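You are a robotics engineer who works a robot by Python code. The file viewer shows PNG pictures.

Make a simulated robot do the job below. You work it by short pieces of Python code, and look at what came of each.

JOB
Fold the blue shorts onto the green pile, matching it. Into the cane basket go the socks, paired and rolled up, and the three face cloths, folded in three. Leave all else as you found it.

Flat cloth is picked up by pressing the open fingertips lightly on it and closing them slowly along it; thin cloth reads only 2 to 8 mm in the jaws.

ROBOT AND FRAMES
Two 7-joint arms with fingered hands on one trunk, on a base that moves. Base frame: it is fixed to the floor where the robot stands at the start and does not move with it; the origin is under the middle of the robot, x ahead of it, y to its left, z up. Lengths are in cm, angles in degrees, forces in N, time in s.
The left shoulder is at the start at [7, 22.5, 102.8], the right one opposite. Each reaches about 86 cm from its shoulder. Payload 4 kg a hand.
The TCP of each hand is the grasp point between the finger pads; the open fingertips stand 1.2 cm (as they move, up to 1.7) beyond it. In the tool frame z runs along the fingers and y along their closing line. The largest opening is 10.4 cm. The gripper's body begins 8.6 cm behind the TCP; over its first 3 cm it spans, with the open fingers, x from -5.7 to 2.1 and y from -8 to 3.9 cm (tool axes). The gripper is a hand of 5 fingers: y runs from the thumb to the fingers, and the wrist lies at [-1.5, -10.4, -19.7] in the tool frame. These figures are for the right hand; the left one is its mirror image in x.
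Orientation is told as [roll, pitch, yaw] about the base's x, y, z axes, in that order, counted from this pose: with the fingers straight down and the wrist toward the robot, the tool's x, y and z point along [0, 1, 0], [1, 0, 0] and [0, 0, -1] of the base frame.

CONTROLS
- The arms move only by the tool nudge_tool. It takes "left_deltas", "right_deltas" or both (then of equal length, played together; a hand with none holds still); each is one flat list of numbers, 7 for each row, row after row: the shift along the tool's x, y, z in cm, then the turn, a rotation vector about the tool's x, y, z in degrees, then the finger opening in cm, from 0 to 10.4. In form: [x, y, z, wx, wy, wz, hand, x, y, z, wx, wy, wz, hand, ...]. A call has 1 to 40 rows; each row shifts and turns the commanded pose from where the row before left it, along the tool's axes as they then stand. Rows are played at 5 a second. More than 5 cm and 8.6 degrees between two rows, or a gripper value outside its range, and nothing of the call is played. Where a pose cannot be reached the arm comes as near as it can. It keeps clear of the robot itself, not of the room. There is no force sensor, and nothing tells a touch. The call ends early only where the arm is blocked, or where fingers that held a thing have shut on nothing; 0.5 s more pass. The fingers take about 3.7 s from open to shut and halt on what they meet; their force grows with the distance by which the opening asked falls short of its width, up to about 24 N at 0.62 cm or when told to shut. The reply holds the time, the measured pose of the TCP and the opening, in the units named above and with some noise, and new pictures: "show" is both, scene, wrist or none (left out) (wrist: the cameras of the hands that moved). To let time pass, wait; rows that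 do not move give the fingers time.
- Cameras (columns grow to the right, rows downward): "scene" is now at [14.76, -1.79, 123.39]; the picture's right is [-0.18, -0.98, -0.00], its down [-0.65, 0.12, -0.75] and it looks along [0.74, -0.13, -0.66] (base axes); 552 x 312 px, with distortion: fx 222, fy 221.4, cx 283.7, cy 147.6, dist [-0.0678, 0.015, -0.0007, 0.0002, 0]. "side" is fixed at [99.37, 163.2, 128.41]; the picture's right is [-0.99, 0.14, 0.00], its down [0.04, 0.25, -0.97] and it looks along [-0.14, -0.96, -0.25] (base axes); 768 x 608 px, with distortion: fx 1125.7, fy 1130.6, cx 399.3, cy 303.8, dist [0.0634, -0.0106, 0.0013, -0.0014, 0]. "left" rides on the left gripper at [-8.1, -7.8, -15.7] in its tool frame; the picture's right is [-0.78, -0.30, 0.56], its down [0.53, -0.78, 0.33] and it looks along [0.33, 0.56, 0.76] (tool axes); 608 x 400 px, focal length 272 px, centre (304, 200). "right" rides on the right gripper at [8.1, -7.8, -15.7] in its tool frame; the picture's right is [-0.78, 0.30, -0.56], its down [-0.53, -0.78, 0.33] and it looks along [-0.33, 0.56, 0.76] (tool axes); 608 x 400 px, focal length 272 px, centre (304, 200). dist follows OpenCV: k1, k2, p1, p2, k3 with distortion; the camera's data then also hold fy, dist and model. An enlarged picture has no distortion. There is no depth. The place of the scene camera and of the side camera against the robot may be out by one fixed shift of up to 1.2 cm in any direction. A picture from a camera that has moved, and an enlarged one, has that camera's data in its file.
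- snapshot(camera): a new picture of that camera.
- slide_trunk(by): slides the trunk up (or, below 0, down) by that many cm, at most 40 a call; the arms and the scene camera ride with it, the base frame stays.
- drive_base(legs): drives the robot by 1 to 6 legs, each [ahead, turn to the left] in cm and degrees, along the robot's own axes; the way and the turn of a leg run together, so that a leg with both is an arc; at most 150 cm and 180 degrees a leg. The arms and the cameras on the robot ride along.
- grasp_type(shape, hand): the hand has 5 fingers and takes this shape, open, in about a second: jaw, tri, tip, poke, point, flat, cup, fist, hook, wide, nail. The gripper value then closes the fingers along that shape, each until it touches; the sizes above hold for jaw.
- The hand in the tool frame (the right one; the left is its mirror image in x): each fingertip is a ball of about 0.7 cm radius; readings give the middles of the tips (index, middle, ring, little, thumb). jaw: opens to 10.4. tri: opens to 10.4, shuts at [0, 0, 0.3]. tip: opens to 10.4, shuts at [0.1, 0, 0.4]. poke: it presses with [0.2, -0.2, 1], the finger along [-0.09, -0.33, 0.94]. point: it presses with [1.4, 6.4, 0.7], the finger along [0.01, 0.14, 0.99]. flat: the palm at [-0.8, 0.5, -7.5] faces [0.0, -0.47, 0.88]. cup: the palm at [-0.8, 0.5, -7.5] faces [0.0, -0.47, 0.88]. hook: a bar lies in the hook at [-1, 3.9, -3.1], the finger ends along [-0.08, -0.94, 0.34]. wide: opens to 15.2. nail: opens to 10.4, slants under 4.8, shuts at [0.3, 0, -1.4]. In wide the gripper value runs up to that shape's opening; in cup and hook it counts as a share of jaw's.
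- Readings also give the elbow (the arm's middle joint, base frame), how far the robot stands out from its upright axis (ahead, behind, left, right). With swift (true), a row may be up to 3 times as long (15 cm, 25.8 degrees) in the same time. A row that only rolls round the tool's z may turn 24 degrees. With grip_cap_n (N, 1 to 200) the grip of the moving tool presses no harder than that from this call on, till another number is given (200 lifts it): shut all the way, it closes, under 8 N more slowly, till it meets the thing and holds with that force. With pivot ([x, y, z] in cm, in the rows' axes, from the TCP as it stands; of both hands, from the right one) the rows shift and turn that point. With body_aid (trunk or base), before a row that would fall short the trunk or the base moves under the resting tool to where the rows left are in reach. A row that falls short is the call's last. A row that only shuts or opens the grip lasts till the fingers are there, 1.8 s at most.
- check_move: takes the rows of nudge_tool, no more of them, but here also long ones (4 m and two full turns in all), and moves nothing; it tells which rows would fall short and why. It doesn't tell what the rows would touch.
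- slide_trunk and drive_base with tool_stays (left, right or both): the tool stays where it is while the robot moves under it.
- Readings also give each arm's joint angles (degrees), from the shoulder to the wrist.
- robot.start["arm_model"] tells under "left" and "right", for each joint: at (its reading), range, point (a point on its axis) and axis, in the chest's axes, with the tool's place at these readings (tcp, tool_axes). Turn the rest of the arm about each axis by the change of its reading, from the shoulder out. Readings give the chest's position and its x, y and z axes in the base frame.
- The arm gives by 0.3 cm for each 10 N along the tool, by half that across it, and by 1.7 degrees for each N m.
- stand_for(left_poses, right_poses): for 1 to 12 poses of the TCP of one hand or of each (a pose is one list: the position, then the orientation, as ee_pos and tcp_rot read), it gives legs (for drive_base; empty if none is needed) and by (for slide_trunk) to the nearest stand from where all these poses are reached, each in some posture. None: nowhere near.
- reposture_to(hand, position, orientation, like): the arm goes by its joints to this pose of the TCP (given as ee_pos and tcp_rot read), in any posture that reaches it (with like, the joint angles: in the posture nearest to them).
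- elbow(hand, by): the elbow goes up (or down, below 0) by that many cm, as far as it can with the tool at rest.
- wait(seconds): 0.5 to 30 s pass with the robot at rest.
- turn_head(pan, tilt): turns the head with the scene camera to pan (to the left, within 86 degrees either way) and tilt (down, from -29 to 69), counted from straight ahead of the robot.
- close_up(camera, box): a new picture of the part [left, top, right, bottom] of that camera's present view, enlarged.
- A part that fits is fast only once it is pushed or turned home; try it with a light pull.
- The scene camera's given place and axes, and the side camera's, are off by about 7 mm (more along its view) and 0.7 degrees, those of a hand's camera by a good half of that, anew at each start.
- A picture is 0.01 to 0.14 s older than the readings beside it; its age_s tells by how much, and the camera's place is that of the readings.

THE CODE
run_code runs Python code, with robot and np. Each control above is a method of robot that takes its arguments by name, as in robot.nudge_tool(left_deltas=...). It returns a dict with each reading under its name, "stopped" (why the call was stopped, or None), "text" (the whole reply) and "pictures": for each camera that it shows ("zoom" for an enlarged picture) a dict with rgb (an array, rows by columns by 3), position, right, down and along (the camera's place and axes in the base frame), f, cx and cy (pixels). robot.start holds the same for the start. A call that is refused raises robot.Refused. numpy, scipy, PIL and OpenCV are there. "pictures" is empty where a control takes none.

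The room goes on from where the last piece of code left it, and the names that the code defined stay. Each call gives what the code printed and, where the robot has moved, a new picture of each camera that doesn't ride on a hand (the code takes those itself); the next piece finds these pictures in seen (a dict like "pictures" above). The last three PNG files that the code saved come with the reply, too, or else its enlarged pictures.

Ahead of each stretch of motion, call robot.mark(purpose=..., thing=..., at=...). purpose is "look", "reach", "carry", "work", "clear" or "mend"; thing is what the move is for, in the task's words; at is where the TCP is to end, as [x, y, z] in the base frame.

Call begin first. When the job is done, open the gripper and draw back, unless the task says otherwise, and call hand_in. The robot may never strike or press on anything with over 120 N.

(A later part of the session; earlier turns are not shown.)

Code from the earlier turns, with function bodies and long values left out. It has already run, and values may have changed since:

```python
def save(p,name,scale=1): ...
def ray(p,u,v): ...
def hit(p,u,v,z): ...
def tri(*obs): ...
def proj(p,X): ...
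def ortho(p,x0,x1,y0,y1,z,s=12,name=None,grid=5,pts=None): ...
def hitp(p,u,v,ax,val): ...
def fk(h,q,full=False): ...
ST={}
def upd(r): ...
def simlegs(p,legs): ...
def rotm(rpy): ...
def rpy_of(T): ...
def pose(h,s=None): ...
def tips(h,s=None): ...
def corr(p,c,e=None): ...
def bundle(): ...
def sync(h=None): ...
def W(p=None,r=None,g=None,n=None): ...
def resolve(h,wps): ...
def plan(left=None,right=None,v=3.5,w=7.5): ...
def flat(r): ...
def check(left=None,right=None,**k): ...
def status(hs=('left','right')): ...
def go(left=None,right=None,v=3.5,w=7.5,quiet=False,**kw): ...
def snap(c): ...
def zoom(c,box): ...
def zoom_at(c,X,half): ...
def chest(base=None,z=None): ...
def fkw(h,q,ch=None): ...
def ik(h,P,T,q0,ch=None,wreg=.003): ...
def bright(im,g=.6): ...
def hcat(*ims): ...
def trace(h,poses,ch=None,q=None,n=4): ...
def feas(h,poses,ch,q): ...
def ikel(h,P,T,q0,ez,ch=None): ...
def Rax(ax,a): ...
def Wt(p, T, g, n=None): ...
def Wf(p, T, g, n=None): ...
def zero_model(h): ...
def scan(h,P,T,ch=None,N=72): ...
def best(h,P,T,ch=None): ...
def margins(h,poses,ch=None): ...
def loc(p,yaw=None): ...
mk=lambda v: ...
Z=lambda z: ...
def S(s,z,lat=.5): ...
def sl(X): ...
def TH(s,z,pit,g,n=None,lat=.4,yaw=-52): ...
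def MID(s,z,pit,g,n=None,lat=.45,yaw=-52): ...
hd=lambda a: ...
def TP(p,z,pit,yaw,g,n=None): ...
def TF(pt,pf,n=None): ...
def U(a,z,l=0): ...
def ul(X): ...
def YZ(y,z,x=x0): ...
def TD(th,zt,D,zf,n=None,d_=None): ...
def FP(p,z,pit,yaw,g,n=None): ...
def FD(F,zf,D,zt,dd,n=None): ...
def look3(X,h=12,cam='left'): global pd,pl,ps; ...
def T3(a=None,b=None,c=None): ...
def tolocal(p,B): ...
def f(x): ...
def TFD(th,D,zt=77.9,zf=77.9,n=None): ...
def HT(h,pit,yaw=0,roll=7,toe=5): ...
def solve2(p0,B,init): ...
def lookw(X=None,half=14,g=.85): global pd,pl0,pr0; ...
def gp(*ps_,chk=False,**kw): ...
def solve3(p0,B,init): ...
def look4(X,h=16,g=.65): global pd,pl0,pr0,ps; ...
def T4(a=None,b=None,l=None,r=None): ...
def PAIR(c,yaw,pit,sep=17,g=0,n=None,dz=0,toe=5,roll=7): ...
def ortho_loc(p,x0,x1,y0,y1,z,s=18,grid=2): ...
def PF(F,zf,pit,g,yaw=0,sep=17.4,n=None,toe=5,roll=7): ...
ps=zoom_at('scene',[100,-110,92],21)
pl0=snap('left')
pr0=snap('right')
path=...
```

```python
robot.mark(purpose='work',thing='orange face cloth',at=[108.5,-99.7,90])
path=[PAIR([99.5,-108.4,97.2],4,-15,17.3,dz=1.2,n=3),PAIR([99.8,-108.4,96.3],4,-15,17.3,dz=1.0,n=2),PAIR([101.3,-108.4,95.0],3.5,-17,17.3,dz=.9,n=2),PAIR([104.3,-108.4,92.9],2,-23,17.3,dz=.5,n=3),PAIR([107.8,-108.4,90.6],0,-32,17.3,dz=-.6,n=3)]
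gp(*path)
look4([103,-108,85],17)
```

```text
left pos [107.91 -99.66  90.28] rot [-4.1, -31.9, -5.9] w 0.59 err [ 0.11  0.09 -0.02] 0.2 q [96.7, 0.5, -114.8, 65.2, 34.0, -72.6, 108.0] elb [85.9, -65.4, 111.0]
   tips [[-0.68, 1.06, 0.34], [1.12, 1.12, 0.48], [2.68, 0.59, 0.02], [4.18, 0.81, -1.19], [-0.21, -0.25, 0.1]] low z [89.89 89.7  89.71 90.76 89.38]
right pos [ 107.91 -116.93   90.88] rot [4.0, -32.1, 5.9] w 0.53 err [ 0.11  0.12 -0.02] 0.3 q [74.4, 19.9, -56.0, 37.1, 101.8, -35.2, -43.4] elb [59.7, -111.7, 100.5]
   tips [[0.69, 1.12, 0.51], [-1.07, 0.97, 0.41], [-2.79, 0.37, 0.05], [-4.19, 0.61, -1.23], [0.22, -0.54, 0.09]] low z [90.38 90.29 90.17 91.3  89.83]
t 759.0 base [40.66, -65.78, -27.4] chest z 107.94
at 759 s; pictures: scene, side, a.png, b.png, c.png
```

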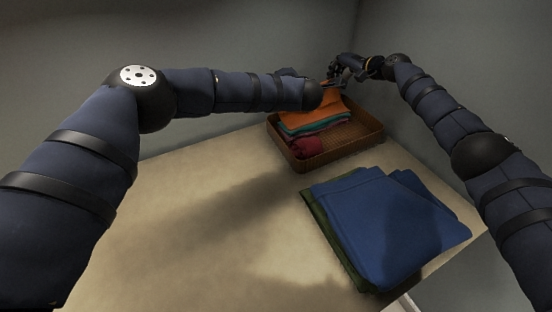

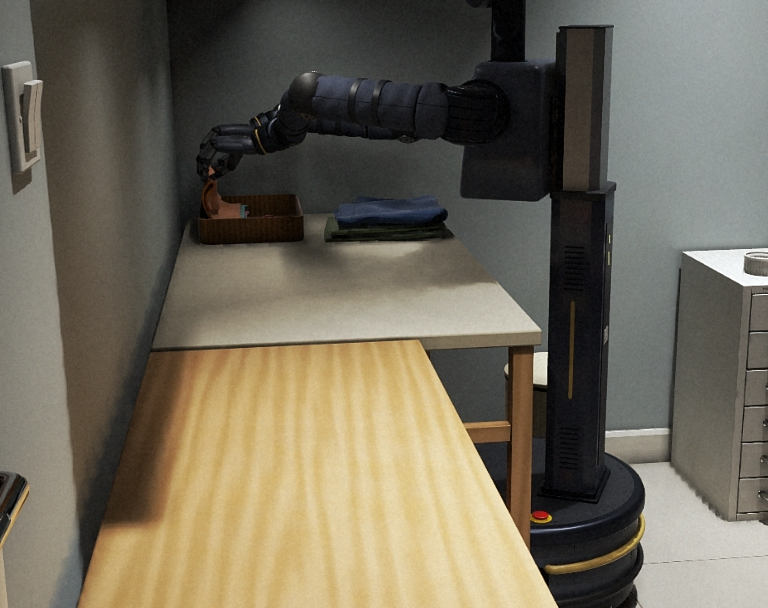

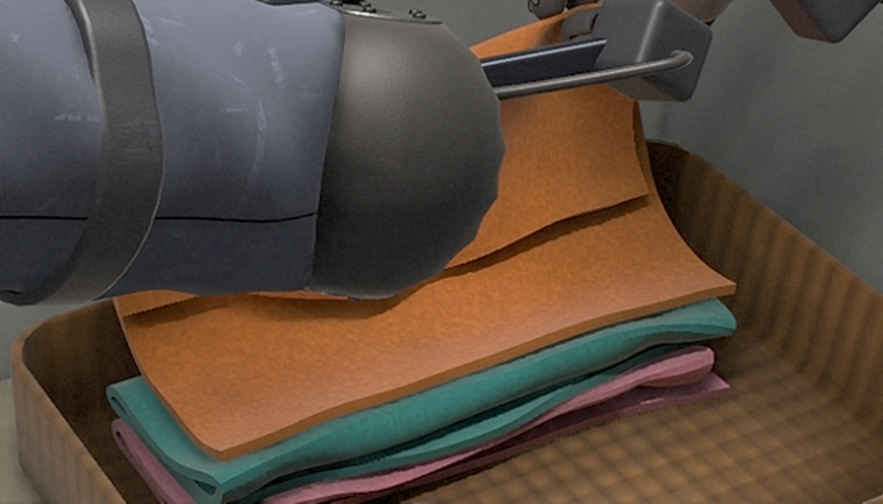

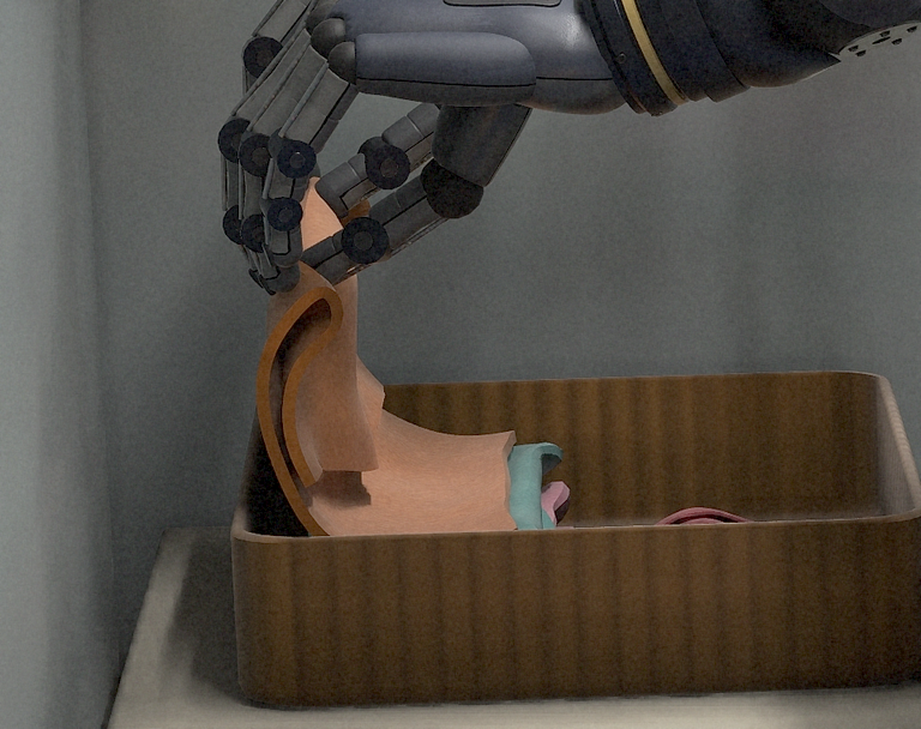

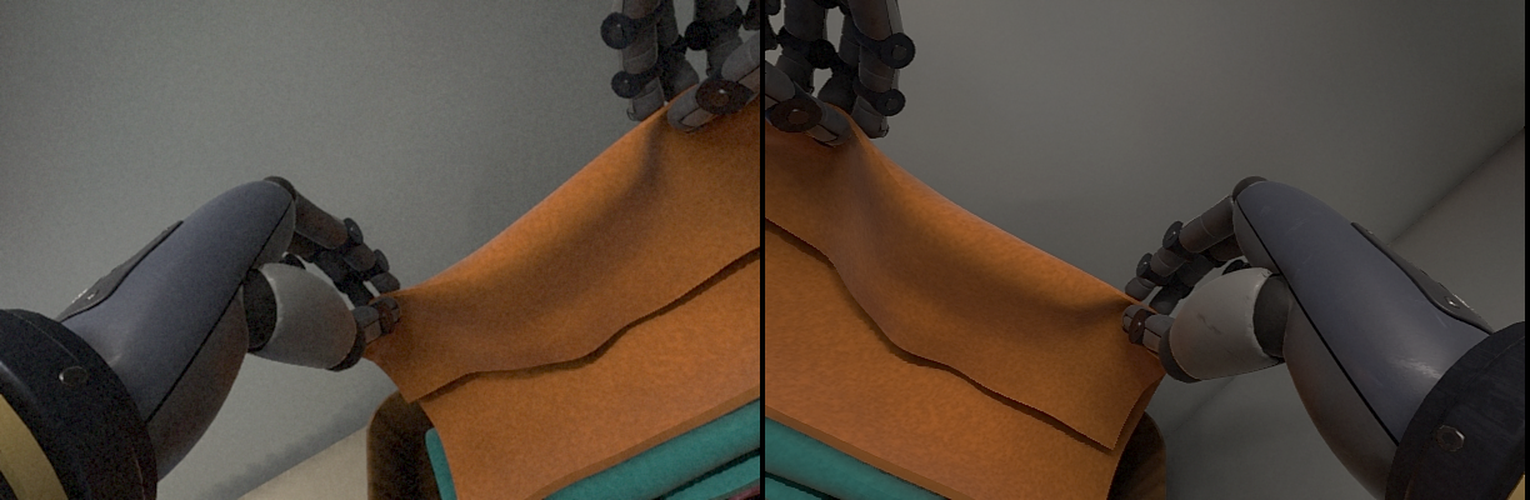

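```python
print('botL',hit(ps,220/1.6,453/1.6,80.7).round(1),'botR',T4(a=(735,283),b=(513,431)),'mid',hit(ps,480/1.6,358/1.6,80.7).round(1))
path=[PAIR([109.3,-108.4,88.9],1,-36,17.3,dz=-1.4,n=3),PAIR([106.2,-108.4,88.5],0,-36,17.3,dz=-1.3,n=3),PAIR([103.2,-108.4,87.0],0,-35,17.3,dz=-1.0,n=3),PAIR([101.2,-108.4,84.7],-.5,-35,17.3,dz=-.5,n=3)]
r=gp(*path,chk=True)
if 'short' not in r['text']:
    gp(*path)
    look4([102,-108,83],16)
    za=zoom('right',[0,70,130,170]);zb=zoom('left',[478,50,608,150]);zc=zoom('left',[260,210,390,310]);zd=zoom('right',[230,220,360,320])
    save(np.vstack([hcat(bright(za['rgb'],.5),bright(zb['rgb'],.5)),hcat(bright(zc['rgb'],.5),bright(zd['rgb'],.5))]),'a.png',1.1)
```

```text
botL [101.3 -97.5  80.7] botR (array([ 101.36, -121.91,   80.3 ]), [0.03, 0.03]) mid [ 101.6 -109.4   80.7]
12 rows: every row is in reach
left fingertips at the last pose, as now bent (base frame): [[102.4, -100.6, 84.7], [102.7, -98.8, 84.6], [102.3, -97.1, 84.6], [102.0, -95.5, 85.6], [101.2, -99.9, 84.1]]
right fingertips at the last pose, as now bent (base frame): [[102.3, -116.1, 85.2], [102.4, -117.9, 85.1], [102.0, -119.7, 85.0], [101.6, -121.2, 86.0], [100.8, -116.8, 84.5]]
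left pos [101.47 -99.71  84.42] rot [-3.8, -34.9, -6.5] w 0.46 err [ 0.19  0.04 -0.03] 0.3 q [90.0, -1.4, -115.3, 73.7, 24.4, -83.6, 116.7] elb [85.5, -66.4, 107.0]
   tips [[-0.72, 1.23, 0.54], [1.12, 1.12, 0.48], [2.76, 0.52, -0.01], [4.17, 0.59, -1.25], [-0.21, -0.25, 0.1]] low z [84.02 83.91 83.88 84.85 83.51]
right pos [ 101.32 -116.97   84.86] rot [3.8, -34.8, 5.2] w 0.53 err [ 0.2   0.08 -0.09] 0.3 q [61.0, 34.2, -57.0, 61.4, 99.7, -24.9, -36.8] elb [51.3, -115.9, 95.1]
   tips [[0.69, 1.12, 0.51], [-1.07, 0.97, 0.41], [-2.79, 0.37, 0.05], [-4.19, 0.61, -1.23], [0.22, -0.54, 0.09]] low z [84.42 84.32 84.18 85.29 83.79]
t 762.7 base [40.66, -65.78, -27.4] chest z 107.86
at 763 s; pictures: scene, side, b.png, c.png, a.png
```

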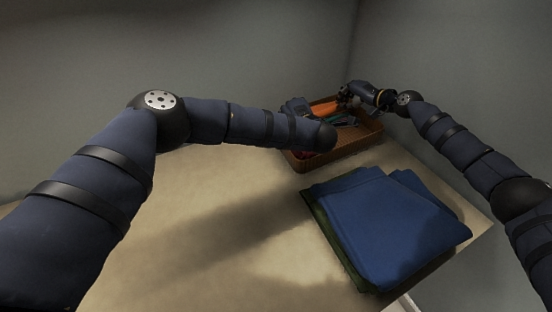

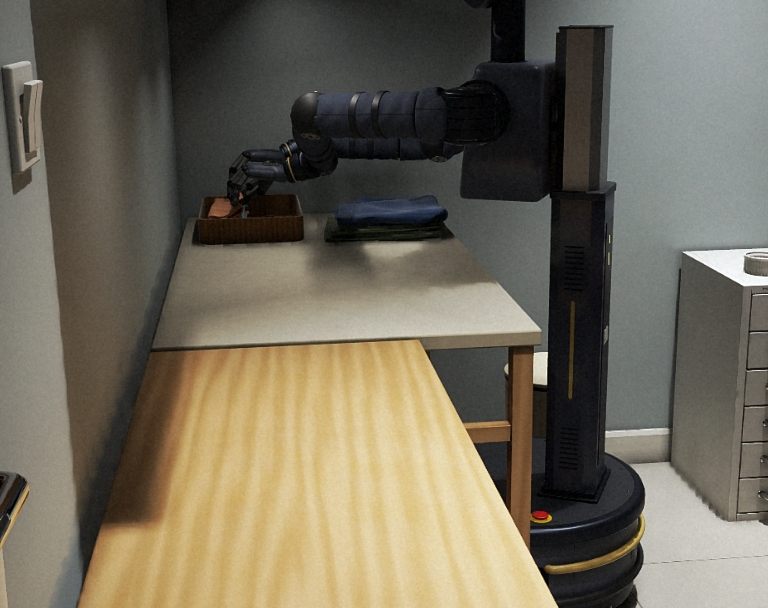

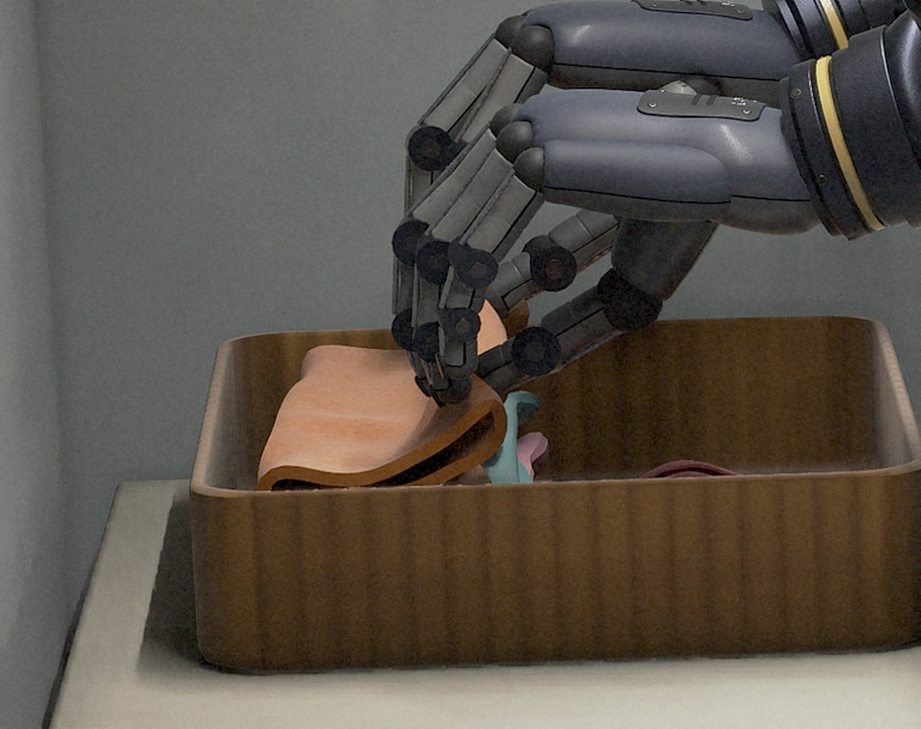

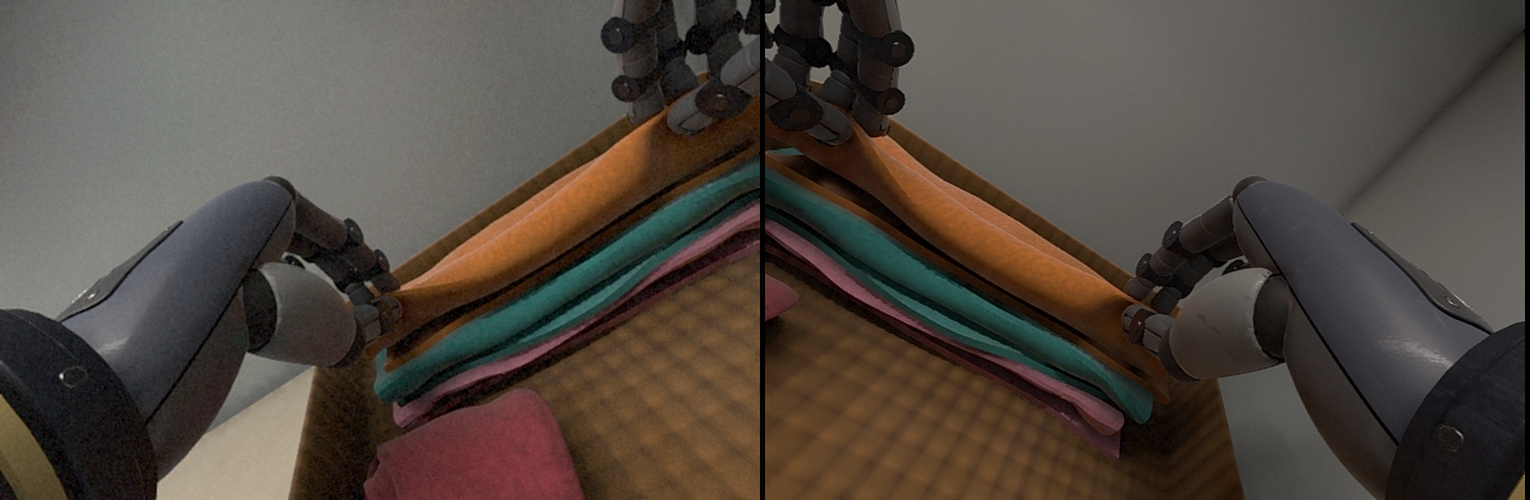

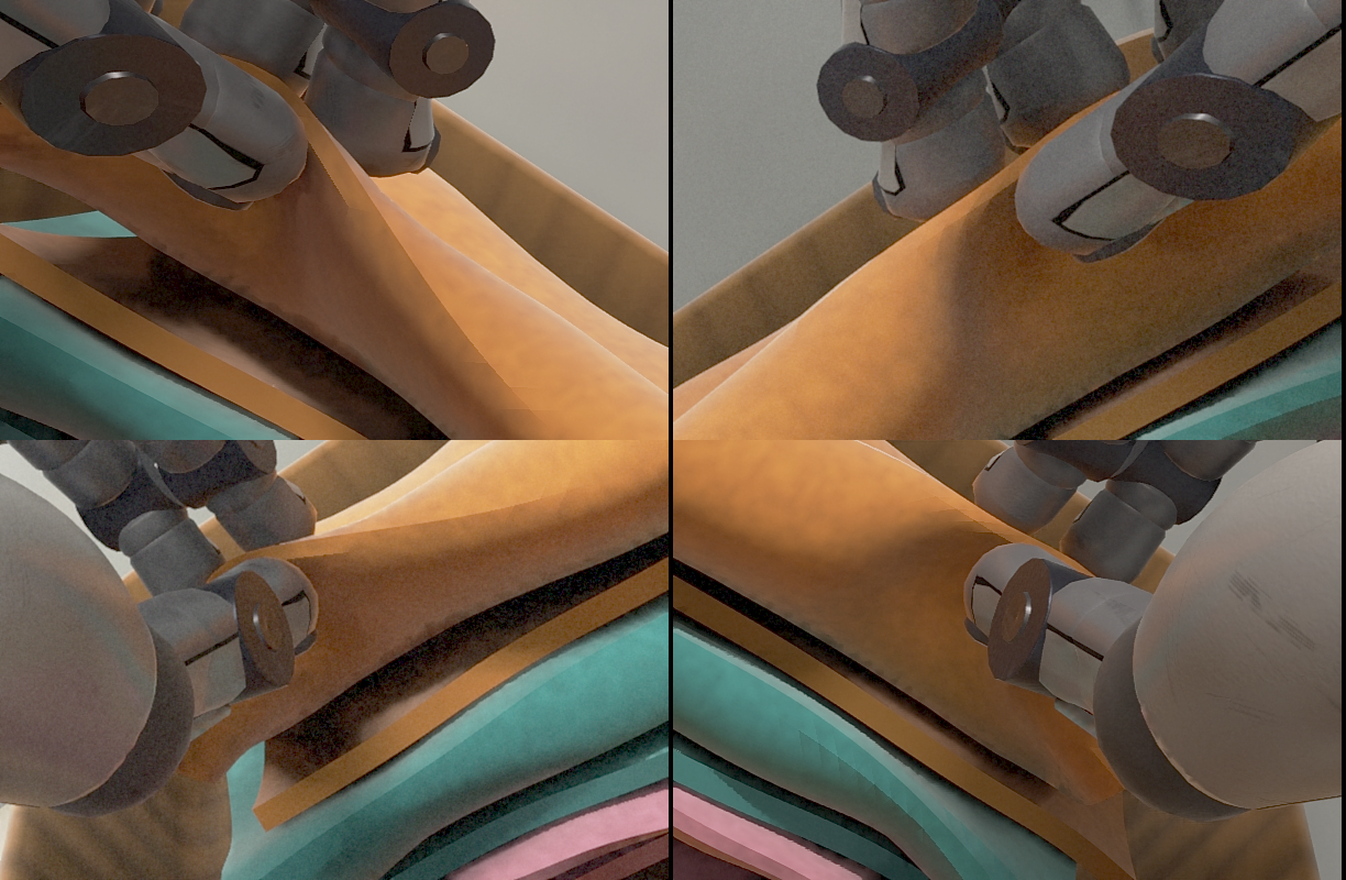

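```python
path=[PAIR([100.8,-108.4,83.2],-1,-34,17.3,dz=-.2,n=2),PAIR([100.8,-108.4,82.1],-1,-30,17.3,n=2)]
rel=[PF([101.8,-108.4],82.1,-19,1.2,-1,sep=17.3,n=3),PF([101.8,-108.4],81.5,-8,2.1,-1,sep=17.3,n=3)]
r=gp(*(path+rel),chk=True)
if 'short' not in r['text']:
    gp(*path,quiet=True)
    robot.mark(purpose='clear',thing='orange face cloth',at=[98.5,-99.4,91])
    gp(*rel,grip_cap_n=200)
    look4([102,-108,82],16)
```

```text
10 rows: every row is in reach
left fingertips at the last pose, as now bent (base frame): [[101.4, -100.6, 81.4], [101.5, -98.8, 81.2], [101.1, -97.1, 81.4], [101.3, -95.5, 82.4], [100.0, -99.9, 81.5]]
right fingertips at the last pose, as now bent (base frame): [[101.0, -116.1, 81.4], [101.1, -117.9, 81.2], [100.6, -119.7, 81.4], [100.7, -121.2, 82.4], [99.4, -116.8, 81.5]]
left pos [100.3  -99.66  81.7 ] rot [-6.4, -8.1, -5.9] w 2.08 err [0.19 0.06 0.02] 0.2 q [88.8, 2.8, -104.3, 67.7, 47.2, -72.3, 101.1] elb [86.6, -64.4, 106.7]
   tips [[-0.57, 1.87, 0.41], [1.07, 1.8, 0.38], [2.72, 1.86, -0.01], [4.28, 2.04, -1.22], [0.08, -1.87, 0.28]] low z [80.92 80.76 80.97 82.02 80.45]
right pos [ 100.03 -116.9    81.64] rot [6.5, -7.8, 4.0] w 2.11 err [ 0.22  0.12 -0.04] 0.3 q [74.9, 26.1, -70.6, 45.0, 92.4, -47.9, -20.9] elb [57.2, -114.0, 100.61]
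   tips [[0.6, 1.78, 0.42], [-1.23, 1.74, 0.39], [-2.8, 1.8, -0.05], [-4.25, 2.05, -1.25], [0.01, -1.74, 0.31]] low z [80.84 80.65 80.92 81.97 80.4 ]
t 765.8 base [40.66, -65.78, -27.4] chest z 107.87
at 766 s; pictures: scene, side, a.png, b.png, c.png
```

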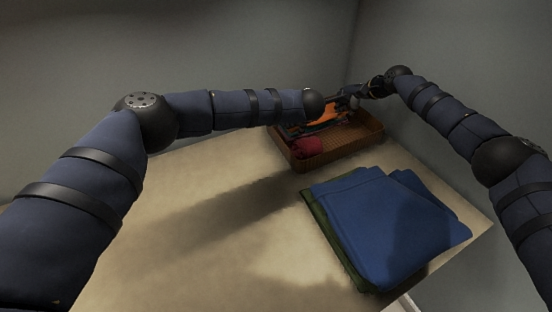

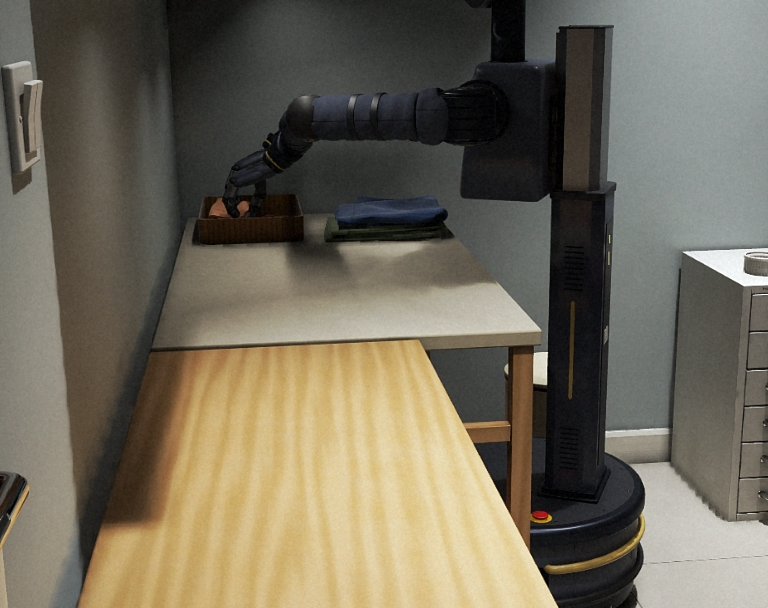

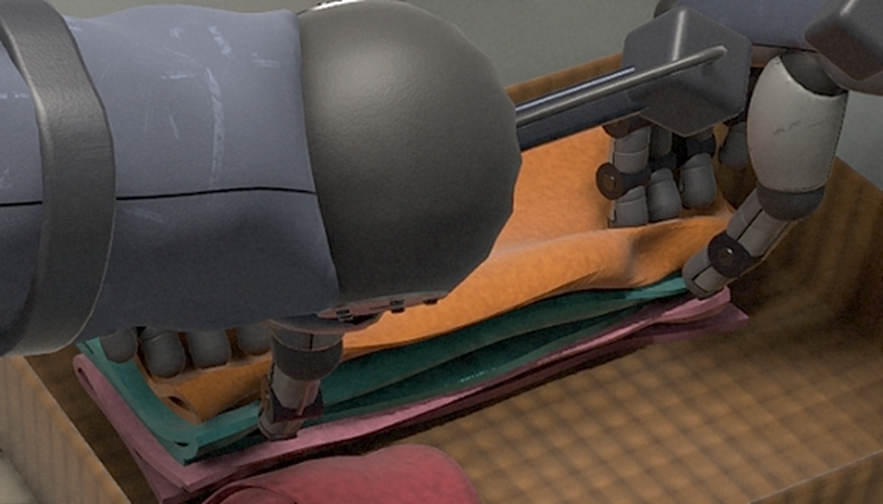

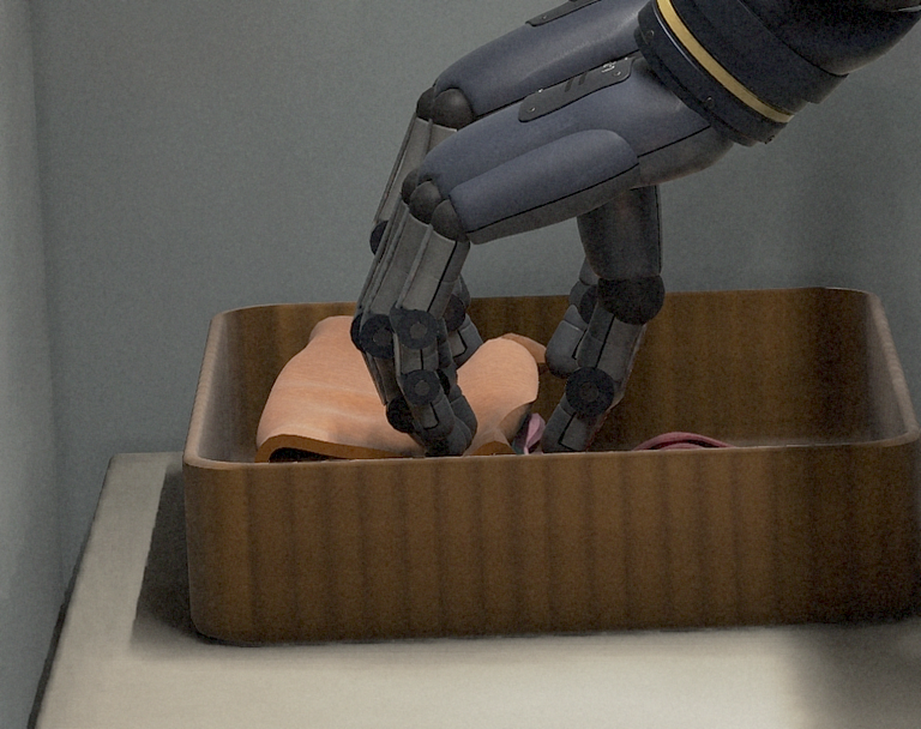

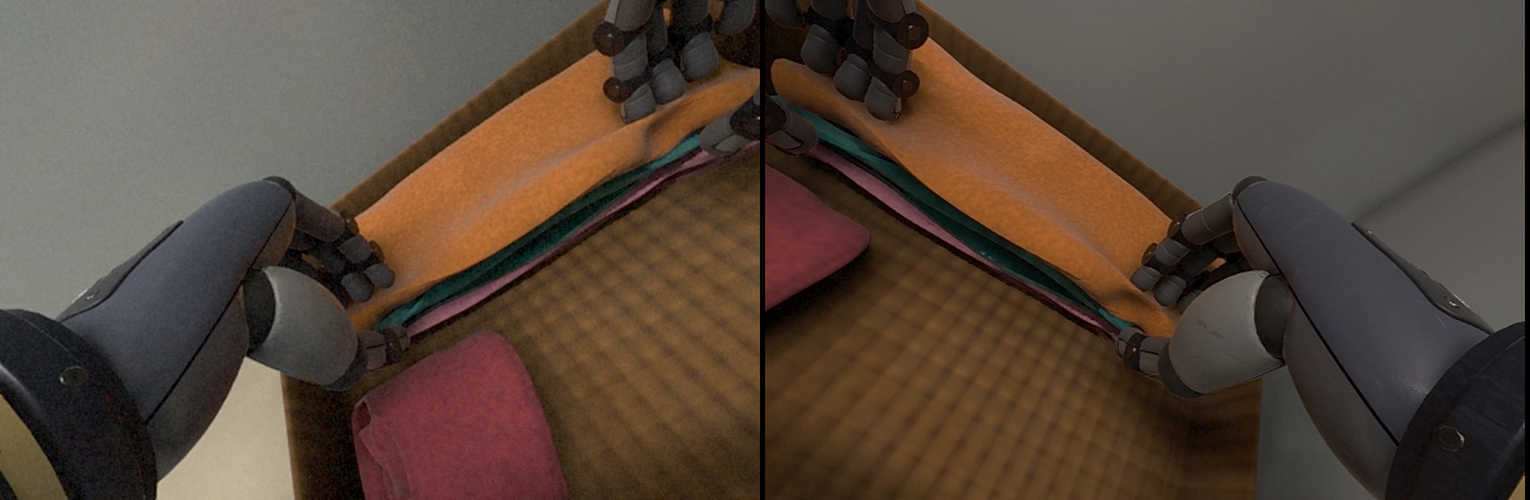

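```python
path=[PAIR([99.8,-108.4,84.6],-1,-8,17.3,2.4,n=3),PAIR([97.8,-108.3,92],-1,-10,17.8,4.5,n=3)]
gp(*path)
look4([103,-108,80],16)
im1=ortho(pl0,86,112,-125,-92,81.8,s=18,grid=2);im2=ortho(pr0,86,112,-125,-92,81.8,s=18,grid=2)
save(bright(hcat(im1,im2)),'c.png',1.2)
```

```text
left pos [ 98.09 -99.3   91.99] rot [-6.1, -9.8, -6.0] w 4.46 err [ 0.13  0.1  -0.01] 0.2 q [98.8, 4.5, -99.8, 75.6, 53.3, -81.4, 99.2] elb [86.7, -63.5, 112.6]
   tips [[-0.57, 2.86, 0.42], [1.13, 3.0, 0.34], [2.71, 3.04, 0.03], [4.33, 3.18, -1.15], [0.03, -2.98, 0.31]] low z [91.42 91.35 91.49 92.5  90.48]
right pos [  97.77 -117.12   91.96] rot [6.3, -9.9, 4.0] w 4.32 err [ 0.13  0.08 -0.04] 0.2 q [81.8, 34.1, -69.6, 58.6, 90.2, -54.5, -11.1] elb [54.1, -117.0, 104.5]
   tips [[0.51, 2.85, 0.42], [-1.05, 2.93, 0.36], [-2.79, 2.97, 0.05], [-4.29, 3.17, -1.26], [0.0, -3.01, 0.27]] low z [91.39 91.3  91.42 92.58 90.48]
t 767.9 base [40.66, -65.78, -27.4] chest z 107.85
at 768 s; pictures: scene, side, a.png, b.png, c.png
```

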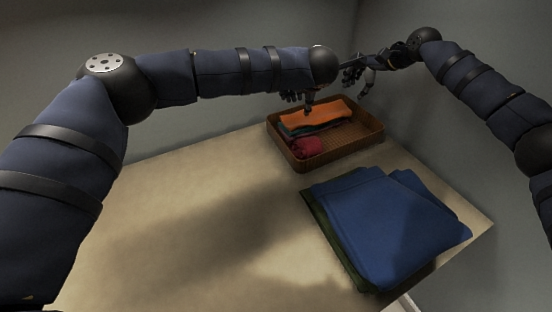

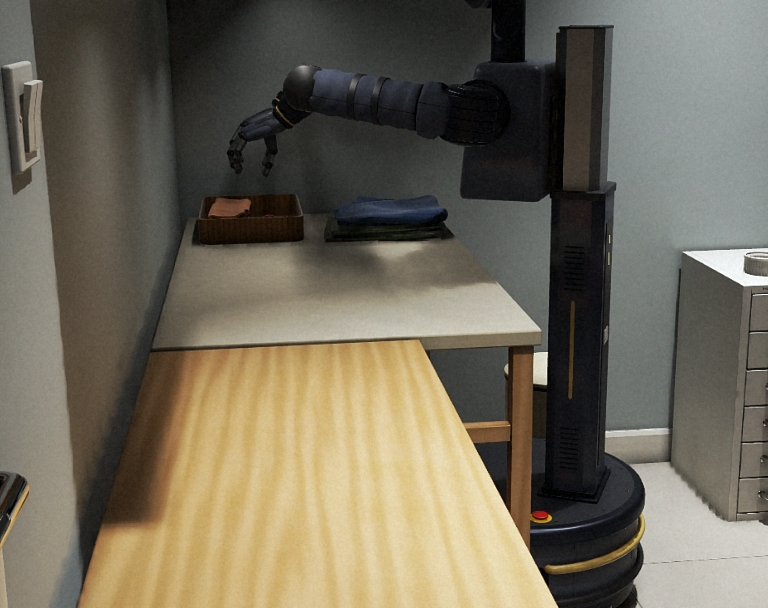

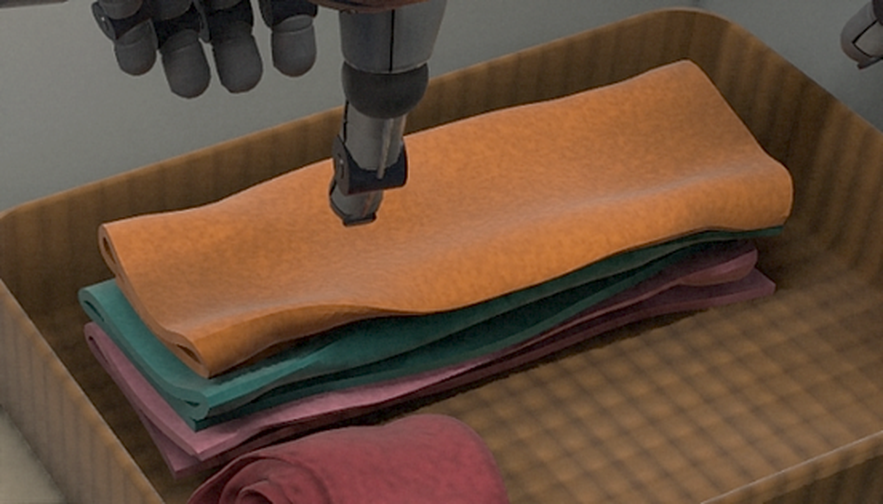

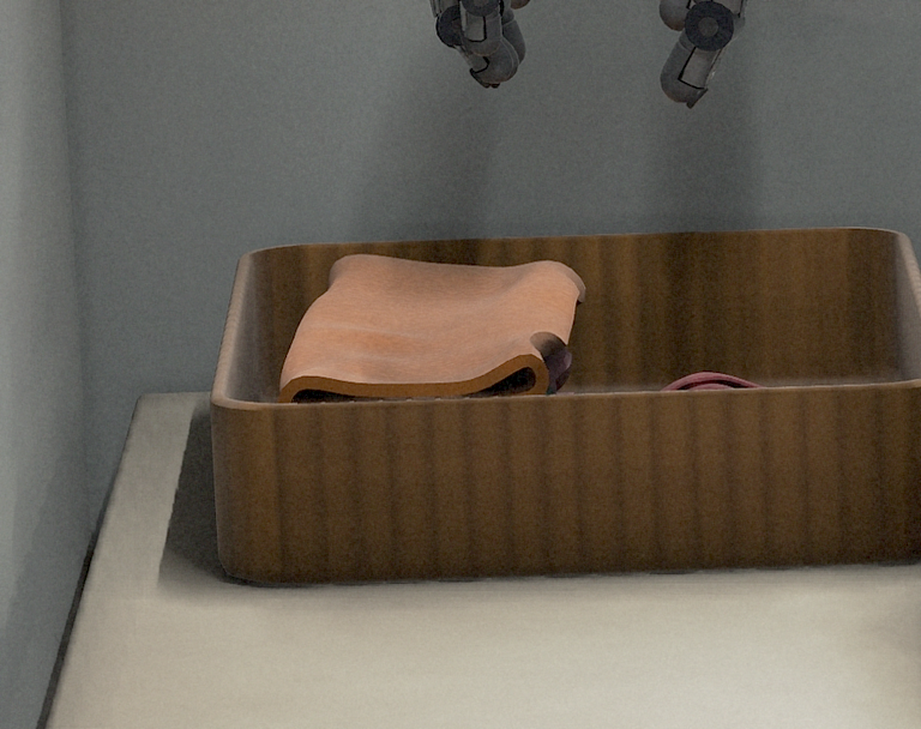

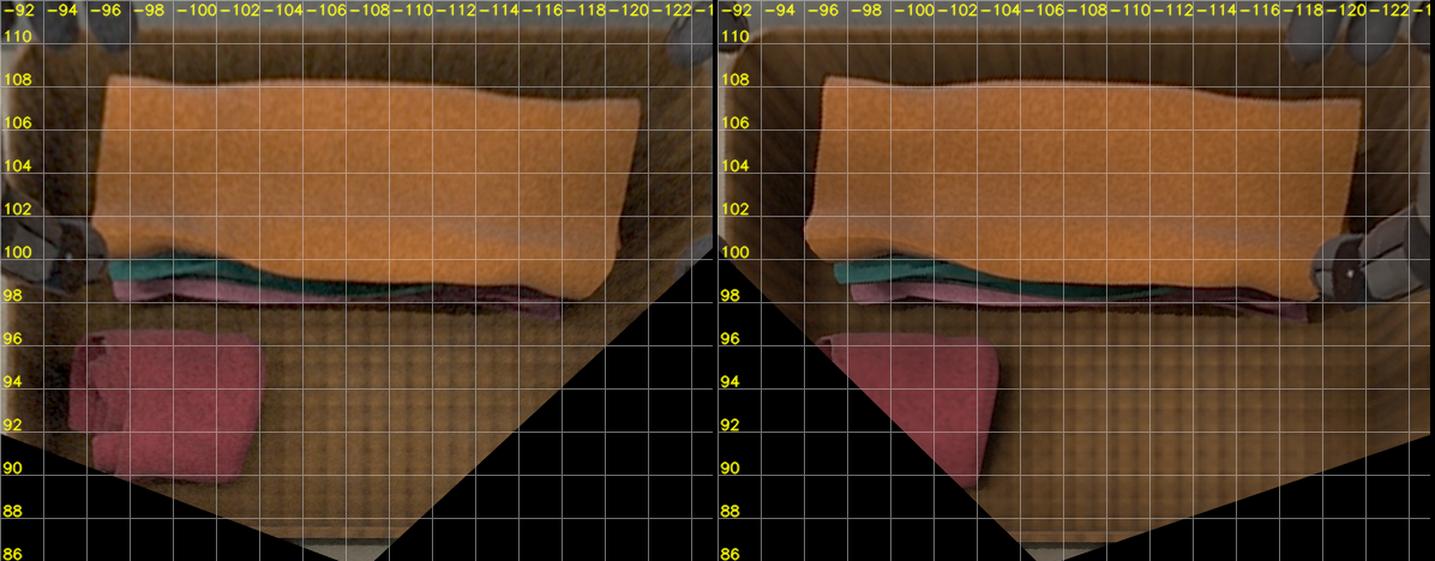

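```python
za=zoom_at('left',[102,-119,81],7);zb=zoom_at('right',[102,-119,81],7);zc=zoom_at('scene',[102,-118,81],7);zd=zoom_at('scene',[103,-98,80],7)
save(hcat(bright(za['rgb'],.55),bright(zb['rgb'],.55)),'a.png',1.2);save(hcat(bright(zd['rgb'],.55),bright(zc['rgb'],.55)),'b.png',1.3)
print('nearR',T4(a=(791,190),b=(583,292)),'farR',T4(a=(688,62),b=(345,256)),'nearL',T4(a=(203,355),b=(543,375)),'farL',T4(a=(100,228),b=(282,392)))
```

```text
nearR (array([  99.03, -120.44,   80.78]), [0.42, 0.42]) farR (array([ 107.09, -121.63,   81.76]), [0.07, 0.07]) nearL (array([100.32, -96.93,  81.72]), [0.12, 0.12]) farL (array([108.73, -97.21,  81.29]), [0.0, 0.0])
at 768 s; pictures: a.png, b.png
```

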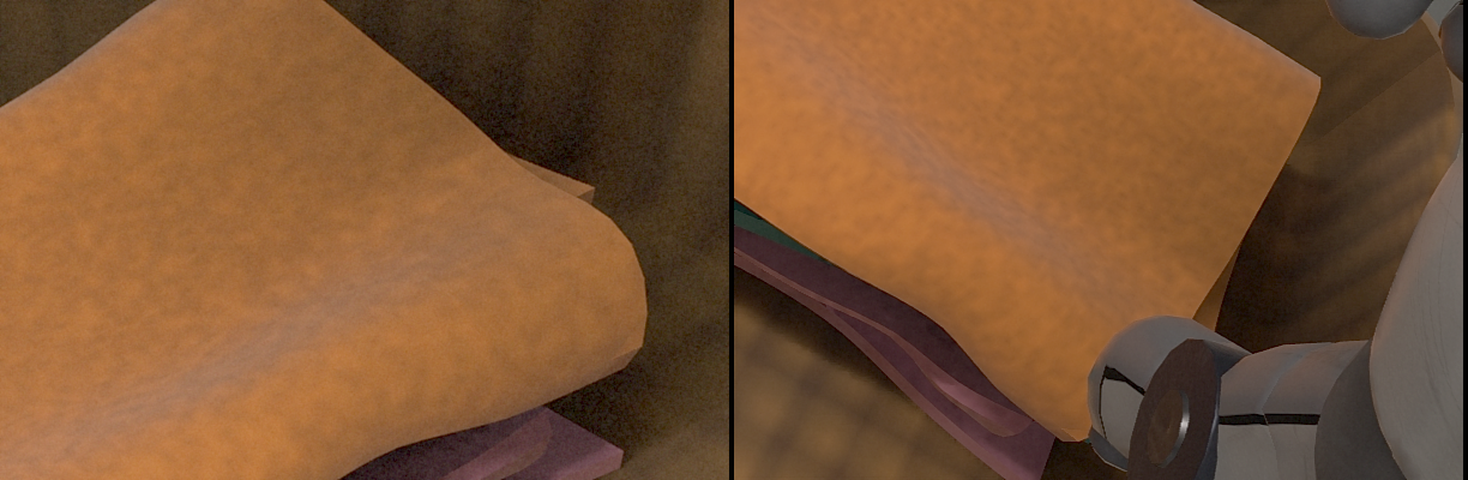

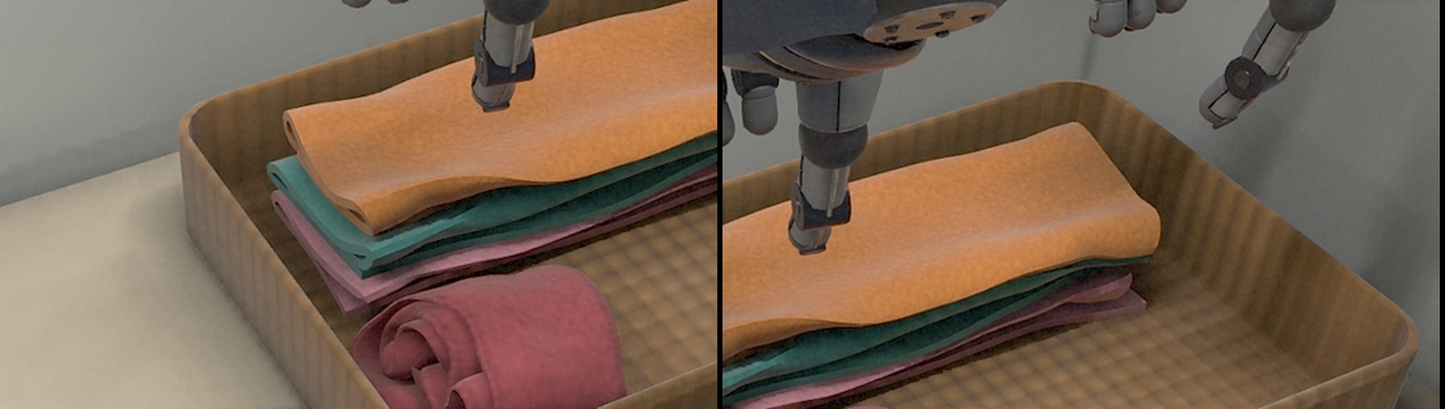

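```python
hd0=ST['robot x, y, heading'][2]
pl_,pr_=loc([52,22,100]),loc([54,-9,100])
robot.mark(purpose='clear',thing='cane basket',at=[float(round(v,1)) for v in pl_])
Lw=[W(pl_,rotm([0,-12,hd0]),10.4,12)];Rw=[W(pr_,rotm([0,-12,hd0+12]),10.4,12)]
trace('left',[(np.round(pl_,1),Lw[0]['r'])]);trace('right',[(np.round(pr_,1),Rw[0]['r'])])
r=check(left=Lw,right=Rw)
if 'short' not in r['text']:
    go(left=Lw,right=Rw)
    pa=zoom_at('scene',[98,-108,79],19);save(bright(pa['rgb'],.65),'a.png',1.7)
    pb=zoom_at('scene',[67,-104,82],24);save(bright(pb['rgb'],.65),'b.png',1.7)
    pc=zoom_at('side',[82,-105,82],33);save(bright(pc['rgb'],.65),'c.png',1.4)
```

```text
left [ 97.  -70.2 100. ] q [113.  62. -98. 127.  61. -74.  70.] err 0.0 elb [ 84. -31. 115.] wr [ 85. -62. 117.]
right [ 84.5 -98.6 100. ] q [ 90.  41. -72. 120.  54. -85.  64.] err 0.0 elb [  51. -119.  108.] wr [ 70. -96. 117.]
12 rows: every row is in reach
left fingertips at the last pose, as now bent (base frame): [[99.4, -72.0, 100.1], [100.3, -70.5, 100.1], [101.0, -69.1, 100.5], [101.7, -67.6, 101.7], [94.6, -68.8, 99.0]]
right fingertips at the last pose, as now bent (base frame): [[87.6, -98.7, 100.2], [87.2, -100.4, 100.2], [86.7, -102.0, 100.6], [86.3, -103.4, 101.8], [81.9, -97.8, 99.1]]
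left pos [ 97.16 -70.18  99.89] rot [0.1, -11.8, -27.6] w 9.77 err [ 0.21 -0.   -0.11] 0.3 q [112.3, 62.0, -96.6, 127.2, 61.2, -74.3, 69.6] elb [84.5, -31.3, 114.3]
   tips [[-0.52, 5.82, 0.29], [1.14, 5.93, 0.3], [2.77, 5.98, -0.02], [4.35, 5.73, -1.88], [-0.07, -6.1, 0.18]] low z [100.1  100.11 100.44 102.21  97.77]
right pos [ 84.58 -98.59 100.  ] rot [-0.1, -12.1, -15.4] w 9.83 err [0.12 0.03 0.  ] 0.1 q [93.6, 41.3, -76.2, 120.0, 55.4, -82.7, 66.2] elb [50.6, -119.0, 110.1]
   tips [[0.59, 5.8, 0.32], [-1.14, 5.88, 0.43], [-2.75, 5.95, 0.11], [-4.14, 5.33, -1.66], [-0.04, -5.84, 0.15]] low z [100.2  100.11 100.44 102.05  97.93]
t 770.9 base [40.66, -65.78, -27.4] chest z 107.93
at 772 s; pictures: scene, side, a.png, b.png, c.png
```

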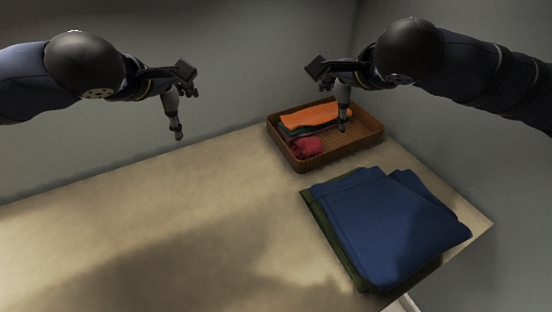

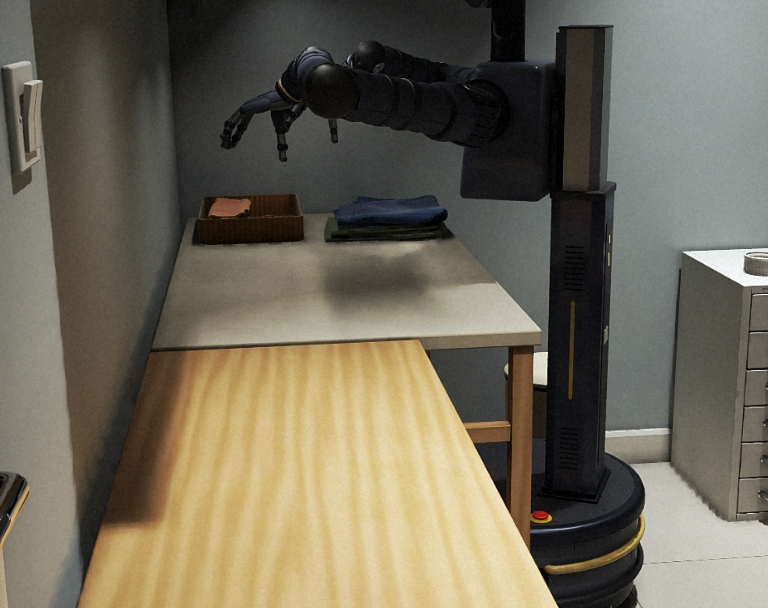

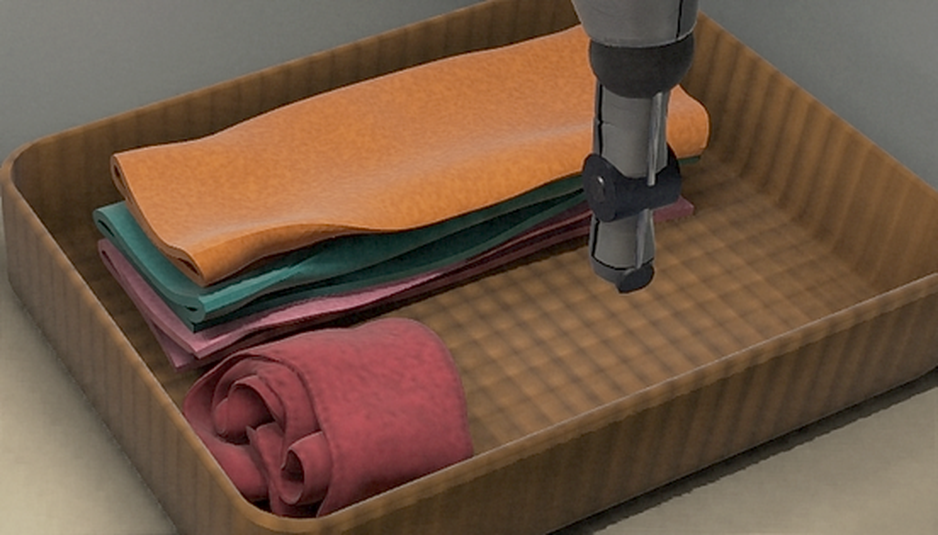

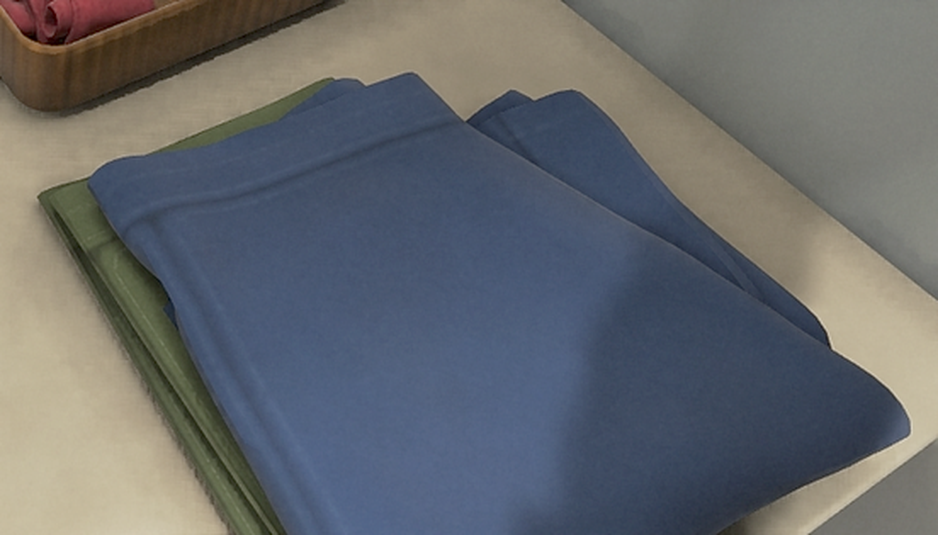

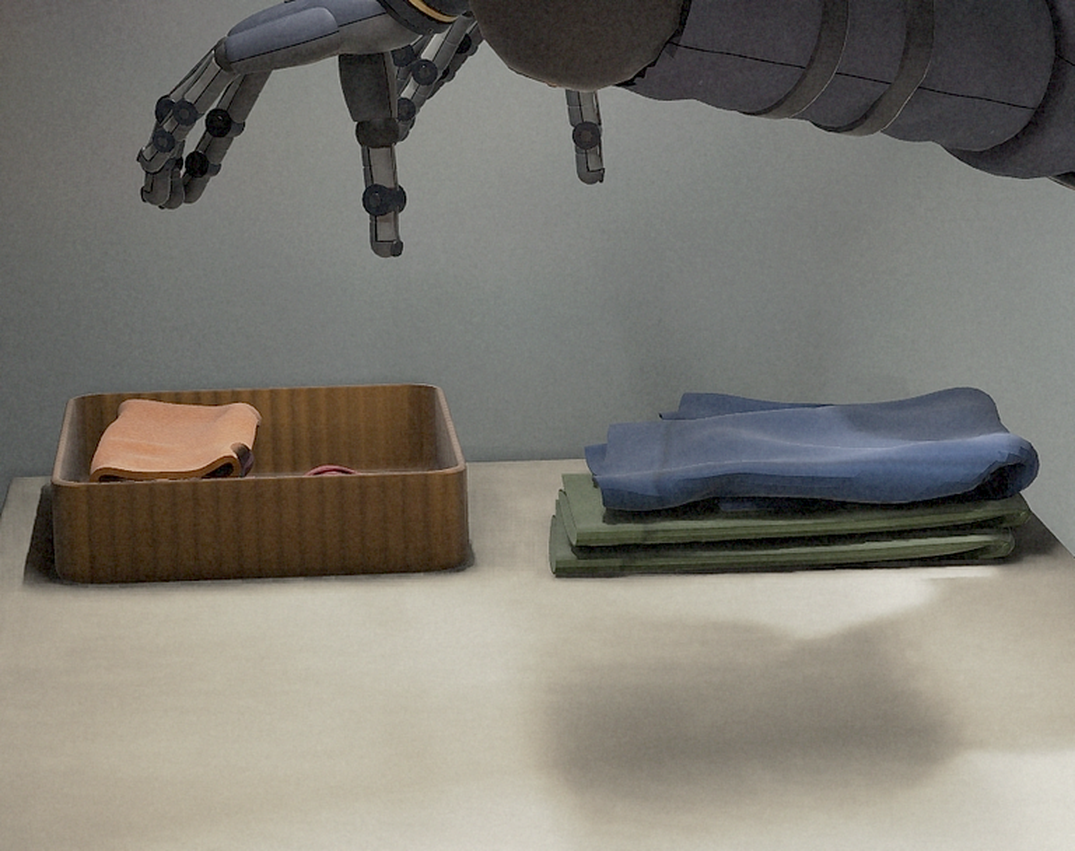

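```python
s0=robot.start['pictures'];print(list(s0))
n1=snap('side')
save(hcat(bright(s0['side']['rgb'],.8),bright(n1['rgb'],.8)),'a.png',1)
save(bright(s0['scene']['rgb'],.8),'b.png',2.4)
save(hcat(bright(s0['side']['rgb'][170:270,180:470],.6),bright(n1['rgb'][170:270,180:470],.6)),'c.png',2.6)
```

```text
['scene', 'right', 'left', 'side']
at 774 s; pictures: a.png, b.png, c.png
```

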